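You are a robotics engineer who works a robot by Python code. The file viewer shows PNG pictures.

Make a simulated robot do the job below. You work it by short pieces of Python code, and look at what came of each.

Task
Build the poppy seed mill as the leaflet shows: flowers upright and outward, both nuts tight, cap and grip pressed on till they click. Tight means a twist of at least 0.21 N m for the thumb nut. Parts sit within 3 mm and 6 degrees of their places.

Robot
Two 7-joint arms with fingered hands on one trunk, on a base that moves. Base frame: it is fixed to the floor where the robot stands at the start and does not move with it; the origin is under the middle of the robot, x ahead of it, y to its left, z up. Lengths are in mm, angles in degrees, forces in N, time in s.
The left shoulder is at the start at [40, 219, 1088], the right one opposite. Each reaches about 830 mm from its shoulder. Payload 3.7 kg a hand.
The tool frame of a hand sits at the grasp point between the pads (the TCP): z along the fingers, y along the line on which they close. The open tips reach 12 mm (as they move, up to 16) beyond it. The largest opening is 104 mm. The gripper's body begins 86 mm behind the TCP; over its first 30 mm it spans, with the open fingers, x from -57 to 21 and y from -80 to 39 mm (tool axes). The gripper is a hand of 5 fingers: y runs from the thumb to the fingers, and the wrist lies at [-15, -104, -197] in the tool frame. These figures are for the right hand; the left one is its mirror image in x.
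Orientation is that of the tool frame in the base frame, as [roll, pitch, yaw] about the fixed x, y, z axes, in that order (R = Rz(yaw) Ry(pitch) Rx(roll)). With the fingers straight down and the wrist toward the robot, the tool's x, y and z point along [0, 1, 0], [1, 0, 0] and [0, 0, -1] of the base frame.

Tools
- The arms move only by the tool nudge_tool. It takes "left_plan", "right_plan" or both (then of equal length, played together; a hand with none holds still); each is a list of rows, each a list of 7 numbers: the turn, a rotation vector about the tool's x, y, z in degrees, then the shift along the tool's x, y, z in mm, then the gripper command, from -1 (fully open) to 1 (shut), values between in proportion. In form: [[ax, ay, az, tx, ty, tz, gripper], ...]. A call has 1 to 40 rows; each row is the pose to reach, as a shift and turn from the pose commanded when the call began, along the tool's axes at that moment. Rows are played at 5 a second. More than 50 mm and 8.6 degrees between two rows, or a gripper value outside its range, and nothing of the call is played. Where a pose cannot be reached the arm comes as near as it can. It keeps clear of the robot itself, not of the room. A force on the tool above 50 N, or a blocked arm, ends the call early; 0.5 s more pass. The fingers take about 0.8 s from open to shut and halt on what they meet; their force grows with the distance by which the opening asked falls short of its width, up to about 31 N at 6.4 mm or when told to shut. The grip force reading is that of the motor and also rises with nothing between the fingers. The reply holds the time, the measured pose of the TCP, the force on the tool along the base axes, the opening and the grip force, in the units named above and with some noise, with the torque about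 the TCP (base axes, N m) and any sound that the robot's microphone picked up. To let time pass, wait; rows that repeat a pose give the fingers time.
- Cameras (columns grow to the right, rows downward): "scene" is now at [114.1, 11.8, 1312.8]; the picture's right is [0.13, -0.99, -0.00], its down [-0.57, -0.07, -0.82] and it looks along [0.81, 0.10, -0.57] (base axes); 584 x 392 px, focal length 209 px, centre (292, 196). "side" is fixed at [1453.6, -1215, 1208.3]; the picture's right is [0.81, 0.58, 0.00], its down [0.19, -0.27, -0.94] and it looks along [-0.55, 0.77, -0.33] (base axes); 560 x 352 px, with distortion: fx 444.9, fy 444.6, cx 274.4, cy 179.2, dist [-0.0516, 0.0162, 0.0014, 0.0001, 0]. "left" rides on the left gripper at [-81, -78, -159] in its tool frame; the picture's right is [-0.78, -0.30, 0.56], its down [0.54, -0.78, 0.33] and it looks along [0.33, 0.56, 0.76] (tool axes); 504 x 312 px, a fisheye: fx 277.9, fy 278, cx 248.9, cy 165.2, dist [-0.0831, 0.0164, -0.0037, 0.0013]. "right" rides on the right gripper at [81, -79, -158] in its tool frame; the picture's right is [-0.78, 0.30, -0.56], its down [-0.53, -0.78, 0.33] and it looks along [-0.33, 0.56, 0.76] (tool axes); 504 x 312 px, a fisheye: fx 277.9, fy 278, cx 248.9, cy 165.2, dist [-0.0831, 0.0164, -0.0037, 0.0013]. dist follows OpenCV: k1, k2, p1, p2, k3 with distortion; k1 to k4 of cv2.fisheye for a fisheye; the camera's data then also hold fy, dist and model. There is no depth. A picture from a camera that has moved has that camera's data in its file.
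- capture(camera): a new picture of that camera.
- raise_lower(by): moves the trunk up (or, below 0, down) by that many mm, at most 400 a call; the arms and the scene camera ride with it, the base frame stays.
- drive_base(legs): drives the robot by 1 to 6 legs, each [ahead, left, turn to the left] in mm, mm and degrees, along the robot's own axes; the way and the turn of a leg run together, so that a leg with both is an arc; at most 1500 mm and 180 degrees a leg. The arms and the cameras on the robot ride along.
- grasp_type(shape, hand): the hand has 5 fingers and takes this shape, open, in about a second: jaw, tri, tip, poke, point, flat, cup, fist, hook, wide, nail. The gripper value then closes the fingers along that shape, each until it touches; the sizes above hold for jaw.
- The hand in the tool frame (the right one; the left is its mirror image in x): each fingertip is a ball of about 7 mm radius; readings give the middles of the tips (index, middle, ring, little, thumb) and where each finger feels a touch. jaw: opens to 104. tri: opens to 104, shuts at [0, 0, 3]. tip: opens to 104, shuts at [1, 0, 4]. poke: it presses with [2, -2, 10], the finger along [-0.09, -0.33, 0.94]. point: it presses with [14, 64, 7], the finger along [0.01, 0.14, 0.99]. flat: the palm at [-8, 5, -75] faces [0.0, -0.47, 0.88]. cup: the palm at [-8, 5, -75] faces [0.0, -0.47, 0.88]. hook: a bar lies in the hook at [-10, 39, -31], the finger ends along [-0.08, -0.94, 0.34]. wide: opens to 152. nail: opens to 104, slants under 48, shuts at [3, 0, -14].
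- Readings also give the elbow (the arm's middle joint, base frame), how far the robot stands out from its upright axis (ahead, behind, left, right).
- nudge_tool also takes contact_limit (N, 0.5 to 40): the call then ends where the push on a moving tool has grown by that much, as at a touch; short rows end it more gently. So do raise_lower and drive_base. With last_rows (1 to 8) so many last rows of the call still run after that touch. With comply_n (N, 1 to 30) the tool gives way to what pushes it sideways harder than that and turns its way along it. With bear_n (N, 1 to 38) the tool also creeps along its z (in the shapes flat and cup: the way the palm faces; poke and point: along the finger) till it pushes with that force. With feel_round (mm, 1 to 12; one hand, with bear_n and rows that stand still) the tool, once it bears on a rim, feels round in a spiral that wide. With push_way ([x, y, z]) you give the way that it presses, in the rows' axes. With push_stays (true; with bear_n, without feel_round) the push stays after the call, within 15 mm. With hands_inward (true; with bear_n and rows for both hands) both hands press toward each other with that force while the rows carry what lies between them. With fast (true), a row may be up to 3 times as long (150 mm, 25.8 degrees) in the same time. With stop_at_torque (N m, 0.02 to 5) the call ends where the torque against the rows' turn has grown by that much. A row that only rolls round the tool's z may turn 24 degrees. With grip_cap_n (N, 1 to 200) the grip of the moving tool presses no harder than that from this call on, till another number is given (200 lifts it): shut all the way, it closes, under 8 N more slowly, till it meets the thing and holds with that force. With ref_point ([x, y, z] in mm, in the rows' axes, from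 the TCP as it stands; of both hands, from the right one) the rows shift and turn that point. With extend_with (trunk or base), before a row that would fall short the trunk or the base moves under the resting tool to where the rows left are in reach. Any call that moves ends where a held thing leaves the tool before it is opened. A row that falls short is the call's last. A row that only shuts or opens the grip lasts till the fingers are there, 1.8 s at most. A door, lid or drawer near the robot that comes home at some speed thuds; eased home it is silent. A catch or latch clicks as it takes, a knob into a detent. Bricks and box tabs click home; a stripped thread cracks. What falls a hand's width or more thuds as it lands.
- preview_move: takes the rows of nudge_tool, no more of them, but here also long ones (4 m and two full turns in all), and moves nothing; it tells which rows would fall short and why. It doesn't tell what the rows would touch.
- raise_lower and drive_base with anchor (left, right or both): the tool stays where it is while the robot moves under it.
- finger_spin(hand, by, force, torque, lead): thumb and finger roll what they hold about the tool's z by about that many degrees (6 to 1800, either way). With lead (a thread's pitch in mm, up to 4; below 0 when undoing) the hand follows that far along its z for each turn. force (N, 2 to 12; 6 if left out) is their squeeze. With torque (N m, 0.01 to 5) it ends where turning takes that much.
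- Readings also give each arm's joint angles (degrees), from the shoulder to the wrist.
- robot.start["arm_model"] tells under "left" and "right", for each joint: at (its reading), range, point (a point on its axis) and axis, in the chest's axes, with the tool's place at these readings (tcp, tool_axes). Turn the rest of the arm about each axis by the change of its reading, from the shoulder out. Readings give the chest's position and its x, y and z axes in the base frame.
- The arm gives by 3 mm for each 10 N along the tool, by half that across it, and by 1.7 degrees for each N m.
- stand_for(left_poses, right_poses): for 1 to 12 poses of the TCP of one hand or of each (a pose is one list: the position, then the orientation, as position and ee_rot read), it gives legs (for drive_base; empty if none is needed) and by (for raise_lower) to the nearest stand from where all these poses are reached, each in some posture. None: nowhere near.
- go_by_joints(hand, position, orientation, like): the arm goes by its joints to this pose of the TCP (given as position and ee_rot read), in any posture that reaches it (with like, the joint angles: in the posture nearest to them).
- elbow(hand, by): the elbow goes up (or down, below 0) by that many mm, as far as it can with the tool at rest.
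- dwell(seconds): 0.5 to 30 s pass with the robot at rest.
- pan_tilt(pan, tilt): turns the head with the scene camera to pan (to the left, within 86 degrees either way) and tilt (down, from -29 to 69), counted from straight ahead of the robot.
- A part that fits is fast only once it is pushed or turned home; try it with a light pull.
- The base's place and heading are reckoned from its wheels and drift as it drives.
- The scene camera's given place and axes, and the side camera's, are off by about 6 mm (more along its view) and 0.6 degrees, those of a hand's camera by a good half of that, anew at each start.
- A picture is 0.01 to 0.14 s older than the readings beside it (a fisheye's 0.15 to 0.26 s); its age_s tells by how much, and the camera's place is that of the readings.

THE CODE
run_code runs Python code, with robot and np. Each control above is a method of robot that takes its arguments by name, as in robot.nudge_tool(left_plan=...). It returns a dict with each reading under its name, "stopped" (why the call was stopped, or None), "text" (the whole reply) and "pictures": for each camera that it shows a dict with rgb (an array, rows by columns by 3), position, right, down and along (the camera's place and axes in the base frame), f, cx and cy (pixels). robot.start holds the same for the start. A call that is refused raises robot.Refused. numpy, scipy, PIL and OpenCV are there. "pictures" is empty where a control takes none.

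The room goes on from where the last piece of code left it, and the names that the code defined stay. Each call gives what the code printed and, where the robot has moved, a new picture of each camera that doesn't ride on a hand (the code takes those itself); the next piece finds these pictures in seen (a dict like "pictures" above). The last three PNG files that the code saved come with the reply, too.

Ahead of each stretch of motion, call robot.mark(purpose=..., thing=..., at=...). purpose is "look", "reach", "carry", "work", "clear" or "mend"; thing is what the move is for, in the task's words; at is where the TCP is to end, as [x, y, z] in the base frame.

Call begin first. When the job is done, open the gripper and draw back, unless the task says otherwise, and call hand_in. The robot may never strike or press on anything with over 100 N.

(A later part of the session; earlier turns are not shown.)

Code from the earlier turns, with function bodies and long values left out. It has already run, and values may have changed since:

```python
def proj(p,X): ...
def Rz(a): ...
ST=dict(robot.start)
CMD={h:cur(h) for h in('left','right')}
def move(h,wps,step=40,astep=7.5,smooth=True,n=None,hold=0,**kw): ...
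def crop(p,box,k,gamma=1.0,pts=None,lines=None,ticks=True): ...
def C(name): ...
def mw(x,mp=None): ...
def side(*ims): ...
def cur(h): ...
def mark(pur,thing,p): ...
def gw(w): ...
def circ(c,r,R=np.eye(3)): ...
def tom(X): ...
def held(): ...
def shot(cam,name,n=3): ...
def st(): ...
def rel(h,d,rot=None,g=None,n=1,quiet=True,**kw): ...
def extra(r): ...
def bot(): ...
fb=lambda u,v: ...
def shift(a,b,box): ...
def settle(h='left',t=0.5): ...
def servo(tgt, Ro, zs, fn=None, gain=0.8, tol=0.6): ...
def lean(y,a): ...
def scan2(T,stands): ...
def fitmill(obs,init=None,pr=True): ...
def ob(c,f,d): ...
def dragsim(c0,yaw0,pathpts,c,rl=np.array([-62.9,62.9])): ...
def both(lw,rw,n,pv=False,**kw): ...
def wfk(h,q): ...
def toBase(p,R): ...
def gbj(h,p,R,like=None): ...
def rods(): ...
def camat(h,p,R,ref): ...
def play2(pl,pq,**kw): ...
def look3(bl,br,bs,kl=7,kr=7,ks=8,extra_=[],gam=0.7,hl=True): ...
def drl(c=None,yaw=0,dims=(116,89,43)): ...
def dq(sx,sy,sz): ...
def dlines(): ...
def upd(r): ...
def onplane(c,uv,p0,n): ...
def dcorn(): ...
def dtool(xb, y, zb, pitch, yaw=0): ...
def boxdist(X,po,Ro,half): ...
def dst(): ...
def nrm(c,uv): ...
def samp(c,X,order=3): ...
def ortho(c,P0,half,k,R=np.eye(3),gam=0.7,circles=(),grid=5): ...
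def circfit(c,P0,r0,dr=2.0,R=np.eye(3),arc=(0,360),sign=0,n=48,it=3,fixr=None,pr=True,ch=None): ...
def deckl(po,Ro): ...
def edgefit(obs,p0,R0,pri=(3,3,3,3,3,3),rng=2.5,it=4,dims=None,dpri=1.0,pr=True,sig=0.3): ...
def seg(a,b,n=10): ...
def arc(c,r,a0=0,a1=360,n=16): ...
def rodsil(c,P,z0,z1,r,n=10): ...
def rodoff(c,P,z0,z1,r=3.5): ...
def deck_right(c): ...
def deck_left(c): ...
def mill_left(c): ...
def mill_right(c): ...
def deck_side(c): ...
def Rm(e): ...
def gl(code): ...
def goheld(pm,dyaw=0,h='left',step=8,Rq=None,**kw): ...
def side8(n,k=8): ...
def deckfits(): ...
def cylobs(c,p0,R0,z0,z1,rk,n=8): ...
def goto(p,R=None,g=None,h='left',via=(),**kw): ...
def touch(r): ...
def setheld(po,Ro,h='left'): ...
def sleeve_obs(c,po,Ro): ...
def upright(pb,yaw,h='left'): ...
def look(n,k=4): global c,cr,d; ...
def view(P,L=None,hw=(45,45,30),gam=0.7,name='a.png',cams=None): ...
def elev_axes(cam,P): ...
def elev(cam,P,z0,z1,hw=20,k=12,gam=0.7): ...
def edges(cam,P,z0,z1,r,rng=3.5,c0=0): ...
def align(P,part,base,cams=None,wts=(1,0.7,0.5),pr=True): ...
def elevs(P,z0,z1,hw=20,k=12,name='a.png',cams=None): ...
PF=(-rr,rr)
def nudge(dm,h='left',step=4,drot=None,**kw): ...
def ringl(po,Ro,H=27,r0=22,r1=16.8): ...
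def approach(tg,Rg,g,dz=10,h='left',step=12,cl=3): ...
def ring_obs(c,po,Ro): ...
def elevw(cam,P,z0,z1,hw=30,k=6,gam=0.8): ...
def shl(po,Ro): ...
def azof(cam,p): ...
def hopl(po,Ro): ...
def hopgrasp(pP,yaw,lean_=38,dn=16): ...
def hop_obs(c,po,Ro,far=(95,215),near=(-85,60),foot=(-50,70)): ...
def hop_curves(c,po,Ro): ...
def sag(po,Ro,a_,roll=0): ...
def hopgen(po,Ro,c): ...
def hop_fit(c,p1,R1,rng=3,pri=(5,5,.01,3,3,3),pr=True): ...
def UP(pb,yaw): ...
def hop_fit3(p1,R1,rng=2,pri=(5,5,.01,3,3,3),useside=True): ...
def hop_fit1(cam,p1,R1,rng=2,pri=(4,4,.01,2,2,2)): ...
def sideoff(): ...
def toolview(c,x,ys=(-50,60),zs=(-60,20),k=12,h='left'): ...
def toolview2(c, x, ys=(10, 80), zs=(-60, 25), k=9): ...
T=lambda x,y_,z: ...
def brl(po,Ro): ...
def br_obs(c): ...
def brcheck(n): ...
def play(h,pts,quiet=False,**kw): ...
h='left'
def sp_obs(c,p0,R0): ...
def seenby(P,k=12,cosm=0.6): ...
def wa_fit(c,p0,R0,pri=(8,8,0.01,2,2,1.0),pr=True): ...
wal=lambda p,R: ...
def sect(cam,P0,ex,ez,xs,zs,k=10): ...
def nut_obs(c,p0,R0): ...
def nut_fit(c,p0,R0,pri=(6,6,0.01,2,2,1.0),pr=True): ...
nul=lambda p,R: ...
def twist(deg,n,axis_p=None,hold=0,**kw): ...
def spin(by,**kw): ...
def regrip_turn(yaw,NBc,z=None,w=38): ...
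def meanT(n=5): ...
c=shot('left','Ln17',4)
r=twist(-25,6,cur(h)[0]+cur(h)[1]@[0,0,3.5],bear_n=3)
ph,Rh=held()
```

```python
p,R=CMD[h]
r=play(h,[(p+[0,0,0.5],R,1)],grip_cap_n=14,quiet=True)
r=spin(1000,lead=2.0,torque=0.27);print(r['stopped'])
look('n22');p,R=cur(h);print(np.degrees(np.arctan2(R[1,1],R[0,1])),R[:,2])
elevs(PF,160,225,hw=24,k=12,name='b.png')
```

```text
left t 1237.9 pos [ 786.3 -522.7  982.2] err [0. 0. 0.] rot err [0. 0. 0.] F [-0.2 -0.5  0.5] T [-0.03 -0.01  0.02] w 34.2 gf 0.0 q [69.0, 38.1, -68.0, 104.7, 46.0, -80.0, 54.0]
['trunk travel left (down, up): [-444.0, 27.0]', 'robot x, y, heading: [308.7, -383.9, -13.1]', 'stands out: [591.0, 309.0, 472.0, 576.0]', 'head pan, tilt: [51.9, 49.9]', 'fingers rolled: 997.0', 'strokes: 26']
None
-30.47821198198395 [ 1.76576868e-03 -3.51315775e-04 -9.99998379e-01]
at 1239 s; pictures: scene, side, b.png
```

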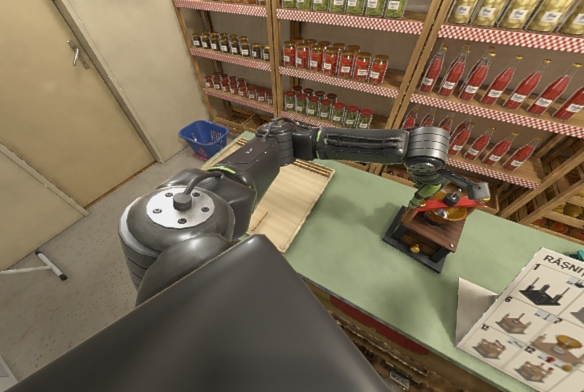

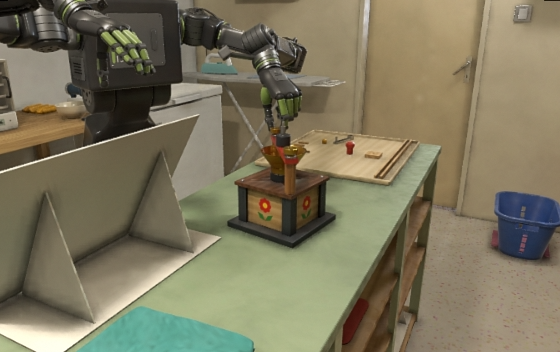

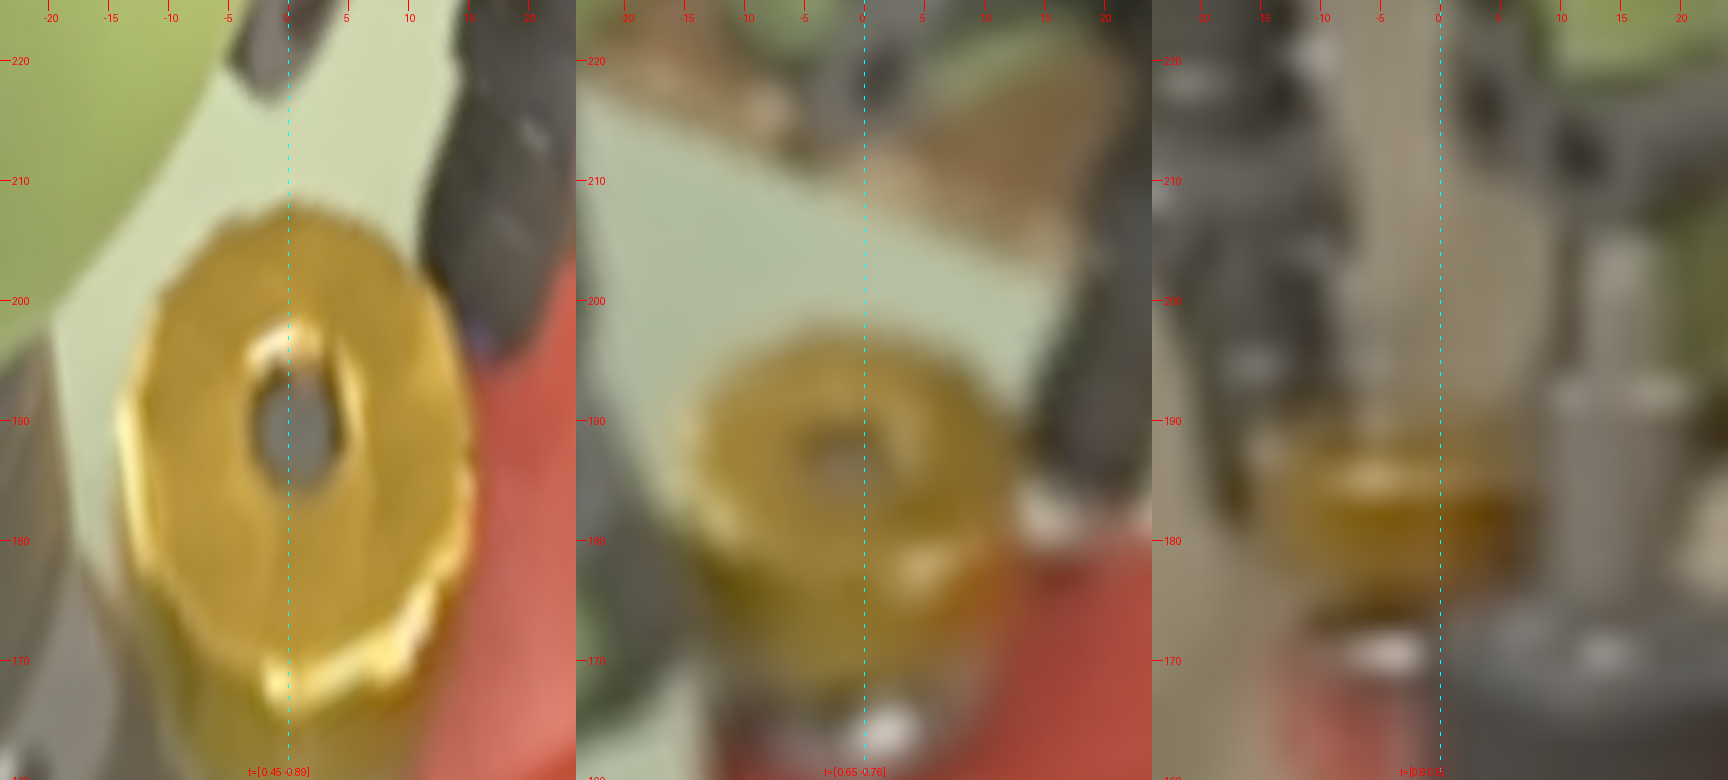

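```python
p,R=cur(h)
pn,Rn,dn=nut_fit(c,mw([-61.5,63,187.8]),np.eye(3),pri=(1,1,0.01,2,2,0.3));print(tom(pn),R.T@(pn-p),np.array(ST['left_fingertips'])[[0,4]])
e=R.T@(pn-p)-[-0.3,-0.5,0];e[2]=0
p,R=CMD[h]
r=play(h,[(p+0.6*(R@e),R,1)]*2,grip_cap_n=14);touch(r)
c=shot('left','Ln23',3)
r=twist(-48,16,cur(h)[0]+cur(h)[1]@[-0.3,-0.3,3.5],stop_at_torque=0.27);touch(r)
p,R=cur(h);print(np.degrees(np.arctan2(R[1,1],R[0,1])))
c=shot('left','Ln24',4)
side(*[ortho(C(n),mw([-61.5,63,187.8]),22,18) for n in ('Ln23','Ln24')]).save('a.png')
```

```text
edgefit [ 2.62 -2.25  0.    0.34 -0.22  0.03] dims [14.26  4.24 13.9 ] sd [1.02 1.29 0.01 0.24 0.11 0.3  0.13 0.08 0.56] mean res [-0.15, 0.24, -0.09, 0.0]
[-61.1302126   62.84663982 187.83016018] [ 0.49220484 -0.4502354  -1.42364611] [[ -0.6  23.3   4.3]
 [  1.4 -24.2   3.1]]
left t 1242.3 pos [ 784.6 -522.   982. ] err [-1.9  0.2 -0.2] rot err [-0.   0.1 -0.1] F [-1.2  0.2  0.1] T [-0.01  0.   -0.06] w 26.6 gf 9.8 q [69.0, 38.2, -68.0, 104.9, 46.1, -80.0, 53.9]
['left_touch: [[1.5, 15.4, 2.8], -, -, -, [-1.5, -14.9, 2.4]]'] [[-0.8, 19.0, 3.7], [8.3, -4.4, -50.9], [-0.8, -20.4, 2.6]]
left t 1246.3 pos [ 785.9 -521.3  981.6] err [-0.7  1.4 -0.6] rot err [ 0.  -0.   0.1] F [-1.  -0.  -0.2] T [0.01 0.02 0.09] w 24.2 gf 13.9 q [68.7, 41.2, -64.1, 91.7, 80.7, -64.9, -10.9]
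['left_touch: [[0.3, 14.7, 2.9], -, -, -, [-1.6, -13.8, 3.1]]'] [[0.4, 19.1, 3.1], [8.3, -2.8, -57.8], [-1.6, -19.2, 2.7]]
-78.42317530852495
at 1247 s; pictures: scene, side, a.png
```

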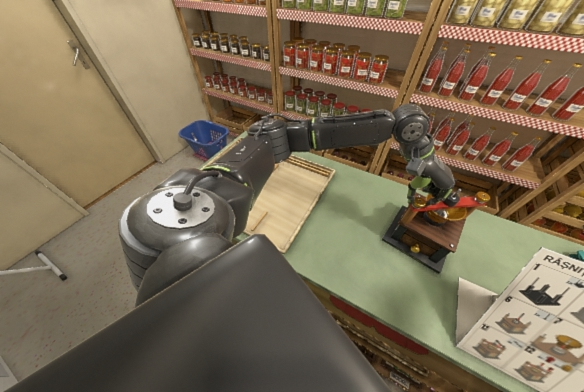

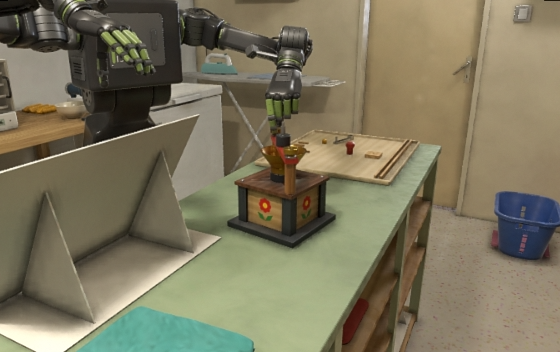

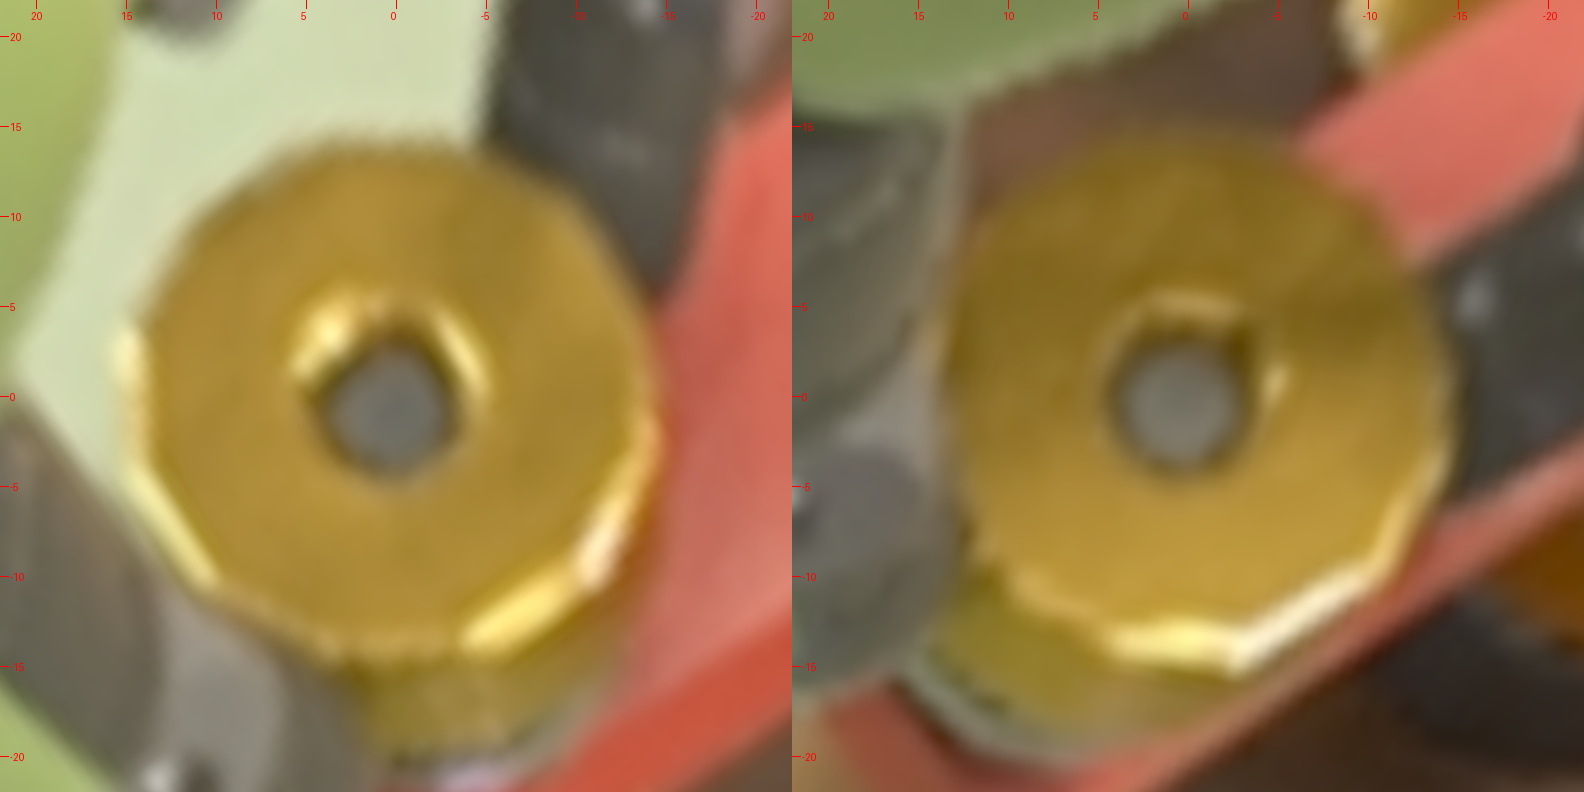

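```python
pm,Rm_=cur(h);NF=pm+Rm_@[-0.3,-0.3,0]
r=regrip_turn(-12,NF,z=pm[2],w=37)
c=shot('left','Ln25',3);p,R=cur(h)
pn,Rn,dn=nut_fit(c,mw([-61.5,63,187.6]),np.eye(3),pri=(1,1,0.01,2,2,0.3));print(tom(pn),R.T@(pn-p),np.array(ST['left_fingertips'])[[0,4]])
e=R.T@(pn-p)-[-0.3,-0.5,0];e[2]=0
p,R=CMD[h]
r=play(h,[(p+0.6*(R@e),R,1)]*3,grip_cap_n=14);touch(r)
r=twist(-60,20,cur(h)[0]+cur(h)[1]@[-0.3,-0.3,3.5],stop_at_torque=0.27);touch(r)
p,R=cur(h);print(np.degrees(np.arctan2(R[1,1],R[0,1])))
c=shot('left','Ln26',4)
side(*[ortho(C(n),mw([-61.5,63,187.8]),22,18) for n in ('Ln25','Ln26')]).save('a.png')
```

```text
left t 1251.9 pos [ 785.4 -522.4  980.5] err [-1.3 -0.2 -1.7] rot err [-0.4 -0.1 -0.3] F [ 0.4 -0.2  0.1] T [ 0.01 -0.04  0.  ] w 37.4 gf 0.0 q [70.3, 33.7, -69.7, 104.4, 40.0, -92.1, 72.6]
edgefit [-0.15 -4.85  0.   -1.14 -0.81 -0.04] dims [13.71  4.27 10.18] sd [0.82 1.51 0.01 0.22 0.15 0.3  0.09 0.1  0.31] mean res [-0.06, 0.3, 0.04, -0.11]
[-62.46892835  61.99888417 187.56138217] [-0.3929201  -0.63321834 -3.00145284] [[  0.5  25.5   4.4]
 [  0.3 -27.7   3.6]]
left t 1254.8 pos [ 785.6 -522.4  980.2] err [-1.  -0.2 -2. ] rot err [-0.3 -0.1 -0.2] F [-0.8  0.2  0.3] T [-0.   -0.03  0.01] w 25.3 gf 6.3 q [70.4, 33.6, -69.7, 104.2, 40.0, -92.2, 72.5]
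['left_touch: [[-0.8, 14.2, 3.6], -, -, -, [-0.1, -15.5, 2.9]]'] [[0.0, 19.1, 4.4], [8.0, -4.0, -55.3], [-0.2, -21.1, 3.4]]
left t 1261.2 pos [ 785.5 -522.4  979.6] err [-1.2  0.3 -2.6] rot err [-0.1 -0.   0.4] F [-0.1  0.8  0.6] T [ 0.03 -0.02  0.24] w 24.8 gf 13.9 q [70.5, 42.2, -66.6, 94.6, 76.4, -63.7, -0.3]
['left_touch: [[-1.3, 14.1, 3.2], -, -, -, [0.0, -14.0, 3.0]]'] [[-1.1, 17.6, 4.3], [7.8, -2.6, -59.8], [-0.5, -19.0, 2.9]]
-71.6159389629096
at 1262 s; pictures: scene, side, a.png
```

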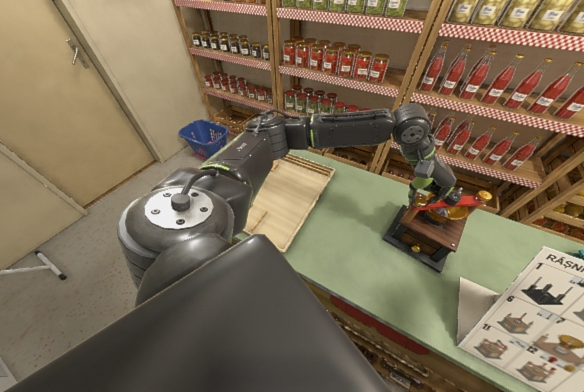

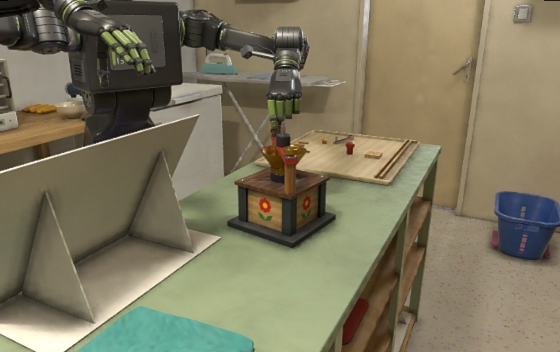

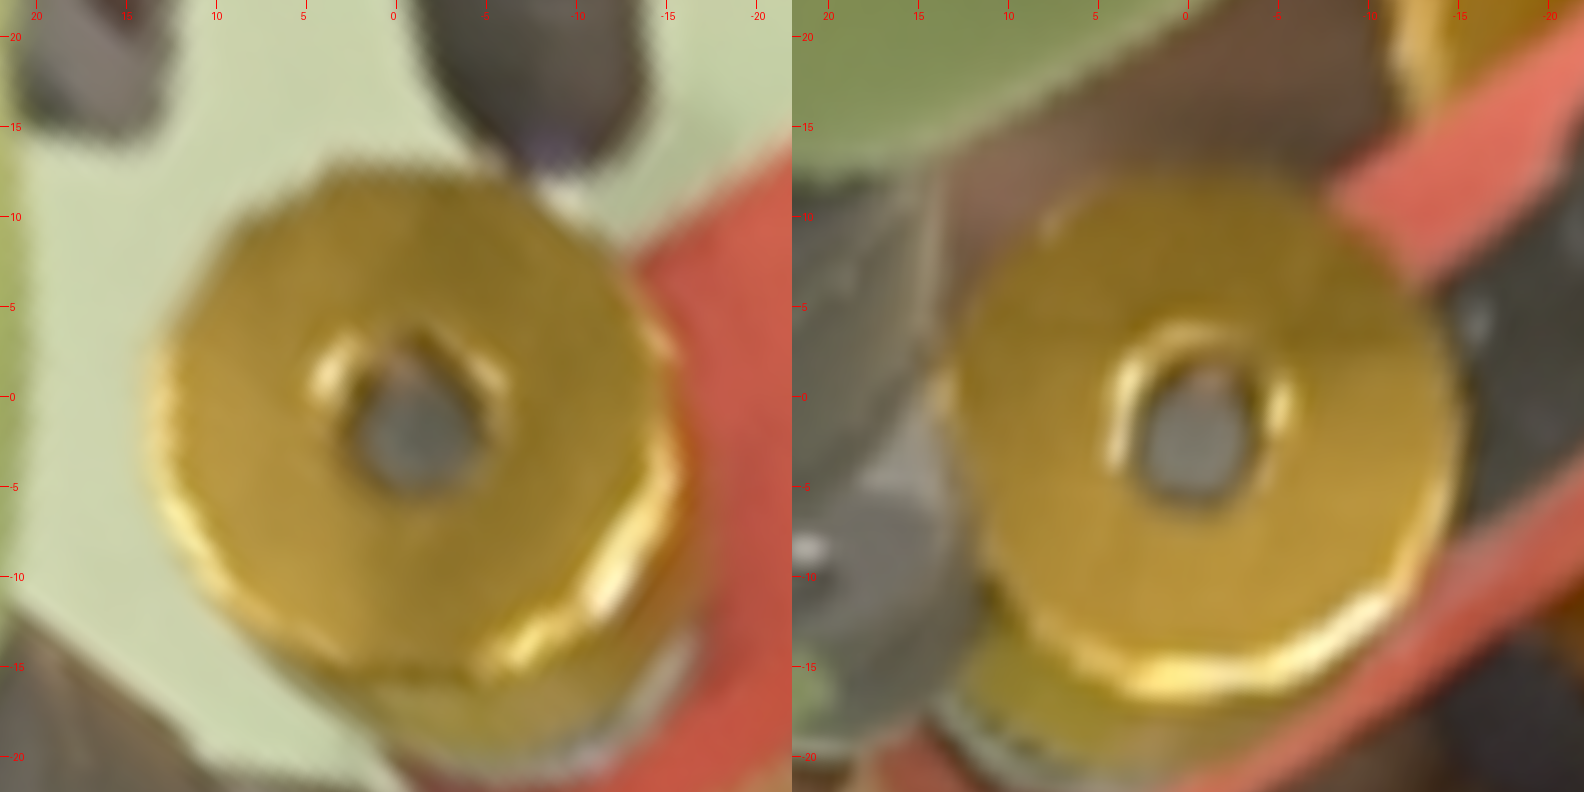

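```python
r=twist(-16,8,cur(h)[0]+cur(h)[1]@[-0.3,-0.3,3.5],stop_at_torque=0.06,grip_cap_n=18);touch(r)
p,R=cur(h);print(np.degrees(np.arctan2(R[1,1],R[0,1])))
meanT(3)
c=shot('left','Ln27',4)
side(*[ortho(C(n),mw([-61.5,63,187.8]),22,18) for n in ('Ln26','Ln27')]).save('a.png')
```

```text
left t 1266.1 pos [ 783.8 -522.   981.3] err [0. 0. 0.] rot err [0. 0. 0.] F [-1.4 -0.1  0.3] T [-0.03  0.05  0.25] w 25.2 gf 18.4 q [70.4, 40.3, -64.8, 88.5, 86.5, -66.1, -19.8]
  | stopped in row 8 (left hand): the torque grew by the amount asked; the commanded pose is now the measured one
['left_touch: [[-4.1, 14.2, 3.9], -, -, -, [-0.4, -15.1, 2.7]]'] [[-3.8, 17.2, 4.4], [7.8, -2.6, -59.8], [-1.5, -19.7, 2.9]]
-85.15947844467279
T [ 0.007  0.019 -0.053] all z [-0.03 -0.04 -0.09] F [-9.49  1.66  0.27] t 1268.0
at 1268 s; pictures: scene, side, a.png
```

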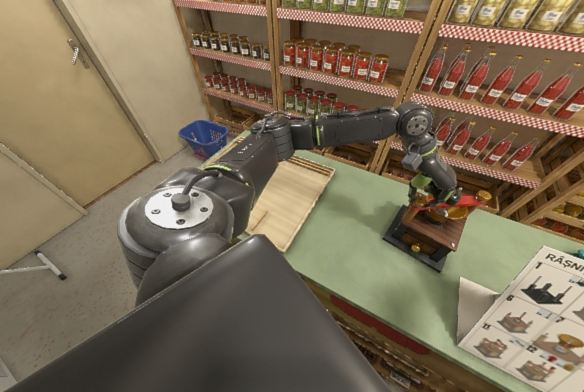

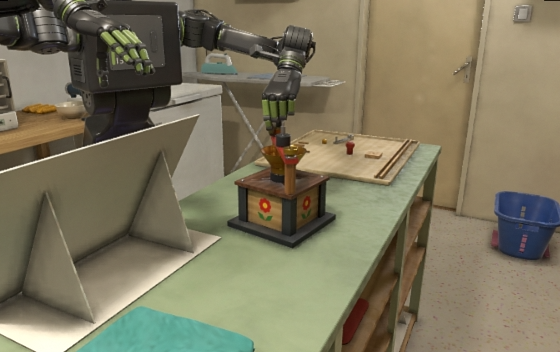

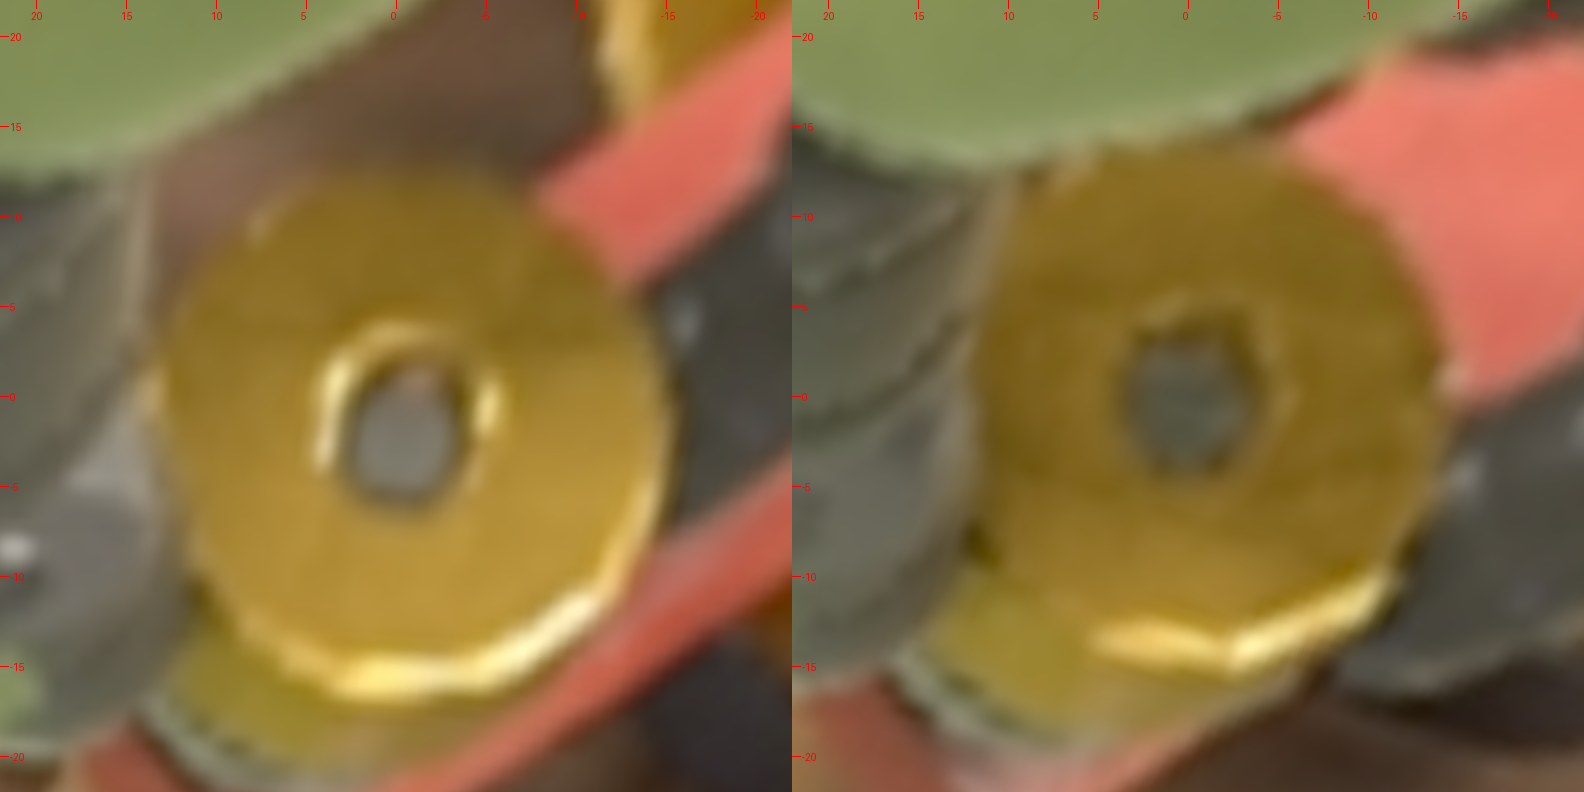

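```python
r=regrip_turn(-25,NF,z=981.3,w=37)
c=shot('left','Ln28',3);p,R=cur(h)
pn,Rn,dn=nut_fit(c,mw([-61.5,63,187.6]),np.eye(3),pri=(1,1,0.01,2,2,0.3));print(tom(pn),R.T@(pn-p),np.array(ST['left_fingertips'])[[0,4]])
e=R.T@(pn-p)-[-0.3,-0.5,0];e[2]=0
p,R=CMD[h]
r=play(h,[(p+0.6*(R@e),R,1)]*4,grip_cap_n=15);touch(r)
r=twist(-45,15,cur(h)[0]+cur(h)[1]@[-0.3,-0.3,3.5],stop_at_torque=0.28);touch(r)
p,R=cur(h);print(np.degrees(np.arctan2(R[1,1],R[0,1])))
meanT(2)
c=shot('left','Ln29',4)
side(*[ortho(C(n),mw([-61.5,63,187.8]),22,18) for n in ('Ln28','Ln29')]).save('a.png')
```

```text
left t 1274.8 pos [ 792.  -519.4  982.6] err [ 2.1 -0.2  0.1] rot err [-0.1 -0.6 -0.4] F [-0.2  0.2  0.2] T [ 0.02  0.04 -0.01] w 39.3 gf 0.1 q [70.9, 37.6, -69.4, 104.4, 44.9, -82.6, 59.2]
edgefit [ 3.53 -1.03  0.    0.42  0.21  0.02] dims [14.09  4.28 14.46] sd [0.99 1.05 0.01 0.23 0.13 0.3  0.1  0.1  0.53] mean res [-0.13, 0.29, -0.08, 0.02]
[-61.12862566  63.28275145 187.61986835] [-4.35354918 -4.41570868 -1.07622327] [[ -0.4  24.5   2.9]
 [  0.5 -25.8   2.5]]
left t 1277.8 pos [ 788.4 -522.1  983.1] err [ 1.6 -1.6  0.7] rot err [-0.1 -0.5 -0.3] F [ 0.5 -1.2  0.1] T [-0.04 -0.    0.02] w 23.5 gf 14.7 q [70.8, 37.4, -69.4, 104.8, 44.7, -82.9, 59.6]
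['left_touch: [[-0.2, 10.6, 4.4], -, -, -, [0.5, -16.9, 3.2]]'] [[0.4, 15.5, 3.4], [8.4, -4.1, -51.4], [-0.3, -21.6, 3.1]]
left t 1280.6 pos [ 788.4 -520.8  981.3] err [0. 0. 0.] rot err [0. 0. 0.] F [-1.1  0.4  0.5] T [ 0.03 -0.    0.27] w 23.3 gf 15.2 q [70.4, 41.2, -67.9, 102.5, 55.5, -71.0, 35.9]
  | stopped in row 8 (left hand): the torque grew by the amount asked; the commanded pose is now the measured one
['left_touch: [[-2.2, 11.8, 3.3], -, -, -, [-3.3, -16.4, 3.0]]'] [[-1.3, 16.0, 4.1], [8.0, -2.0, -58.4], [-3.3, -21.2, 3.4]]
-45.57867279958328
T [-0.026 -0.031  0.31 ] all z [0.31 0.31] F [-0.04 -0.25  0.7 ] t 1281.9
at 1282 s; pictures: scene, side, a.png
```

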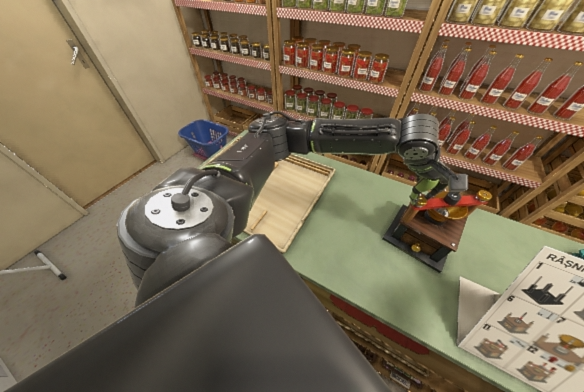

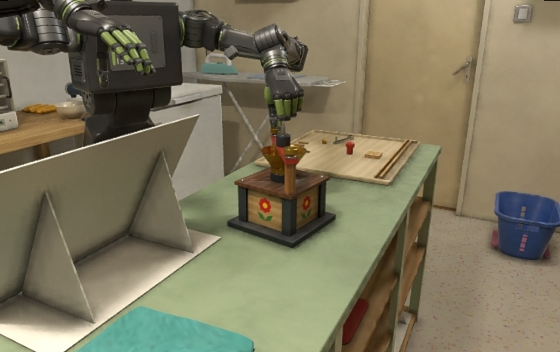

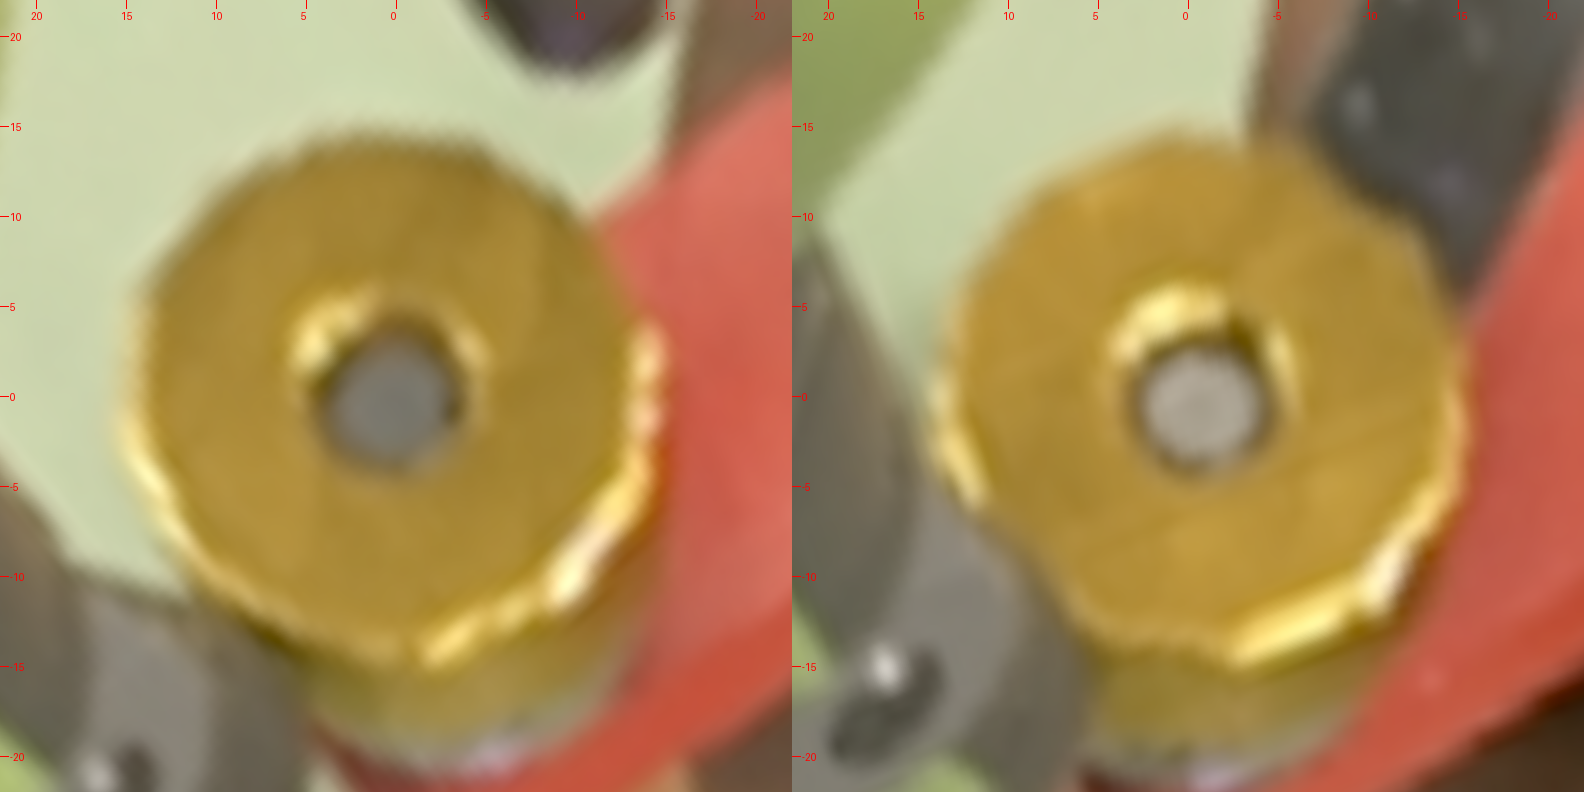

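```python
p,R=CMD[h]
mark('clear','thumb nut',p+[0,0,50])
r=move(h,[(p,R,gw(42))],n=2,quiet=True)
r=move(h,[(p+[0,0,50],R,gw(42))],step=12)
look('c0',6)
view(mw([0,0,205]),None,hw=(30,22,14),name='b.png')
HB=np.array([749,221,803.]);PN=np.array([718,135,813.])
print(seenby((HB+PN)/2,14))
ims=[]
for n in ('Ls7','Lr0','Lp0'):
    cc=C(n);P=(HB+PN)/2-[0,0,10];u,v=proj(cc,P);w=17000/np.linalg.norm(cc['position']-P);print(n,(cc['position']-P).round())
    ims.append(crop(cc,(u-w,v-w,u+w,v+w),330/w,0.8))
side(*ims).save('a.png')
```

```text
left t 1285.6 pos [ 788.5 -521.2 1031.3] err [ 0.2 -0.3  0. ] rot err [ 0.  -0.  -0.7] F [ 0.1 -0.1 -0.1] T [-0.03  0.05 -0.01] w 41.5 gf 0.1 q [75.2, 40.8, -65.1, 102.6, 60.5, -76.2, 34.3]
[(265, 'Lr0', 315, 115), (276, 'Lr1', 313, 128), (279, 'Ls7', 399, 110), (283, 'Ls9', 396, 125), (284, 'Ls8', 396, 125), (319, 'Ld5', 153, 208), (324, 'Ld13', 157, 217), (327, 'Ld6', 160, 212), (338, 'Ld4', 175, 215), (345, 'Ld10', 185, 227), (345, 'Ld11', 185, 227), (345, 'Ld12', 185, 227), (345, 'Ld7', 185, 227), (345, 'Ld8', 185, 227)]
Ls7 [-140.  -21.  251.]
Lr0 [-122. -101.  223.]
Lp0 [ -12. -182.  141.]
at 1287 s; pictures: scene, side, b.png, a.png
```

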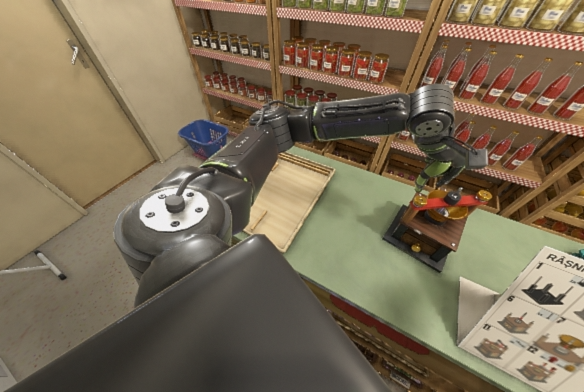

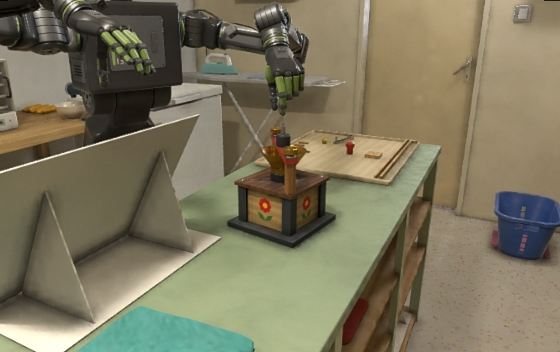

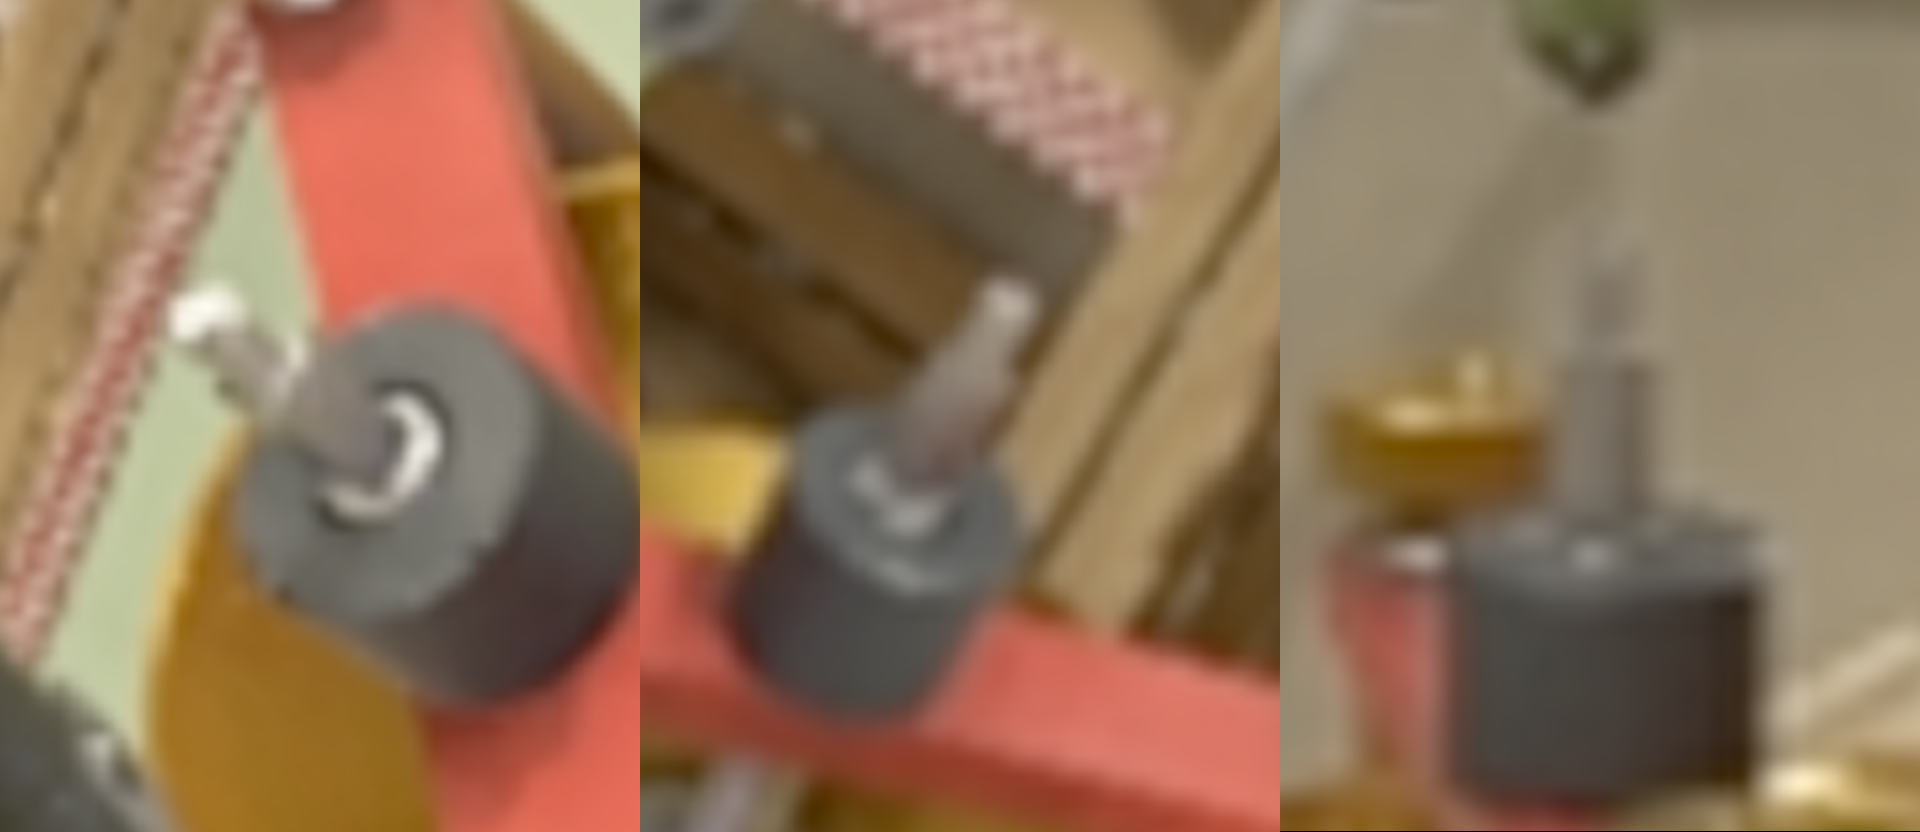

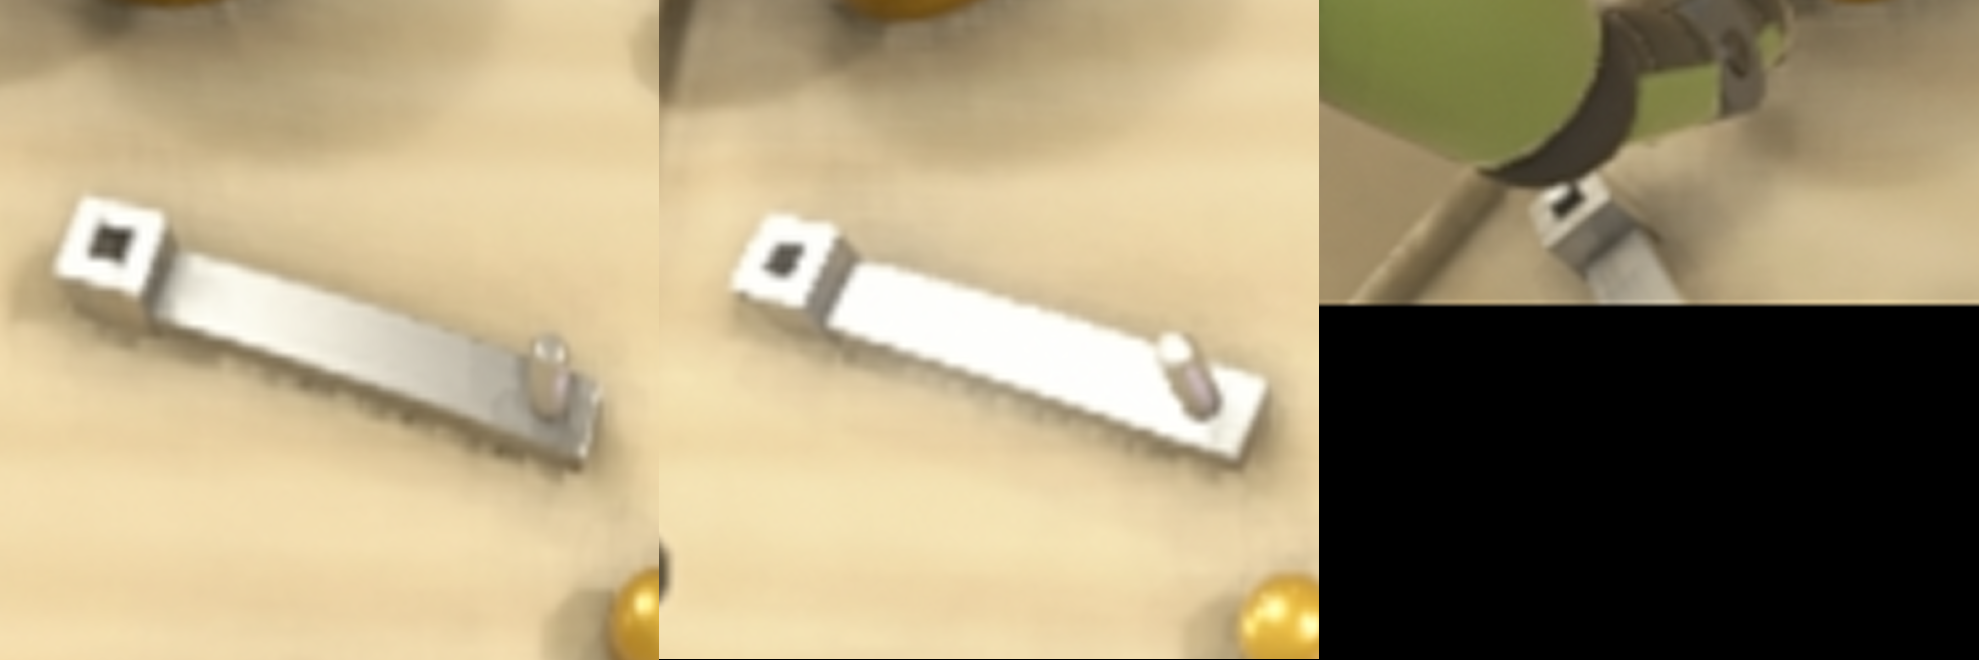

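```python
def crl(p,R,D):
    a,H,b,t,L,Lp,rp,Hp,s=D;T=lambda X:p+np.array(X,float)@R.T
    sq=lambda a,z:T([[a,a,z],[-a,a,z],[-a,-a,z],[a,-a,z],[a,a,z]])
    return [sq(a,H),sq(a,0),sq(s,H),T([[a,b,t],[L,b,t],[L,-b,t],[a,-b,t]]),T([[a,b,0],[L,b,0],[L,-b,0],[a,-b,0]]),circ(T([Lp,0,t]),rp,R),circ(T([Lp,0,Hp]),rp,R)]
def cr_obs(c,p,R,hub_only=False):
    v=R.T@(c['position']-p);sy=np.sign(v[1]);sx=np.sign(v[0])
    o=[(c,lambda d:seg([-d[0]+2,d[0],d[1]],[d[0]-2,d[0],d[1]],6)),(c,lambda d:seg([-d[0]+2,-d[0],d[1]],[d[0]-2,-d[0],d[1]],6)),
       (c,lambda d:seg([d[0],-d[0]+2,d[1]],[d[0],d[0]-2,d[1]],6)),(c,lambda d:seg([-d[0],-d[0]+2,d[1]],[-d[0],d[0]-2,d[1]],6)),
       (c,lambda d:seg([-d[8]+1,d[8],d[1]],[d[8]-1,d[8],d[1]],3)),(c,lambda d:seg([-d[8]+1,-d[8],d[1]],[d[8]-1,-d[8],d[1]],3)),
       (c,lambda d:seg([d[8],-d[8]+1,d[1]],[d[8],d[8]-1,d[1]],3)),(c,lambda d:seg([-d[8],-d[8]+1,d[1]],[-d[8],d[8]-1,d[1]],3))]
    if not hub_only:
        o+=[(c,lambda d:seg([18,d[2],d[3]],[75,d[2],d[3]],14)),(c,lambda d:seg([18,-d[2],d[3]],[75,-d[2],d[3]],14)),(c,lambda d:seg([d[4],-d[2]+2,d[3]],[d[4],d[2]-2,d[3]],5))]
    return o
yawc=np.degrees(np.arctan2(135-221,718-749));print(yawc)
pc0=np.array([749,221,787.]);Rc0=Rz(yawc);D0=np.array([10,17,8,5,98,89,3.5,26,4.3])
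ims=[]
for n in ('Ls7','Lr0','Ld5'):
    cc=C(n);P=(HB+PN)/2-[0,0,10];u,v=proj(cc,P);w=17000/np.linalg.norm(cc['position']-P)
    ims.append(crop(cc,(u-w,v-w*0.8,u+w,v+w*0.8),330/w,0.8,lines=crl(pc0,Rc0,D0)))
side(*ims).save('a.png')
```

```text
-109.82246457036521
at 1287 s; pictures: a.png
```

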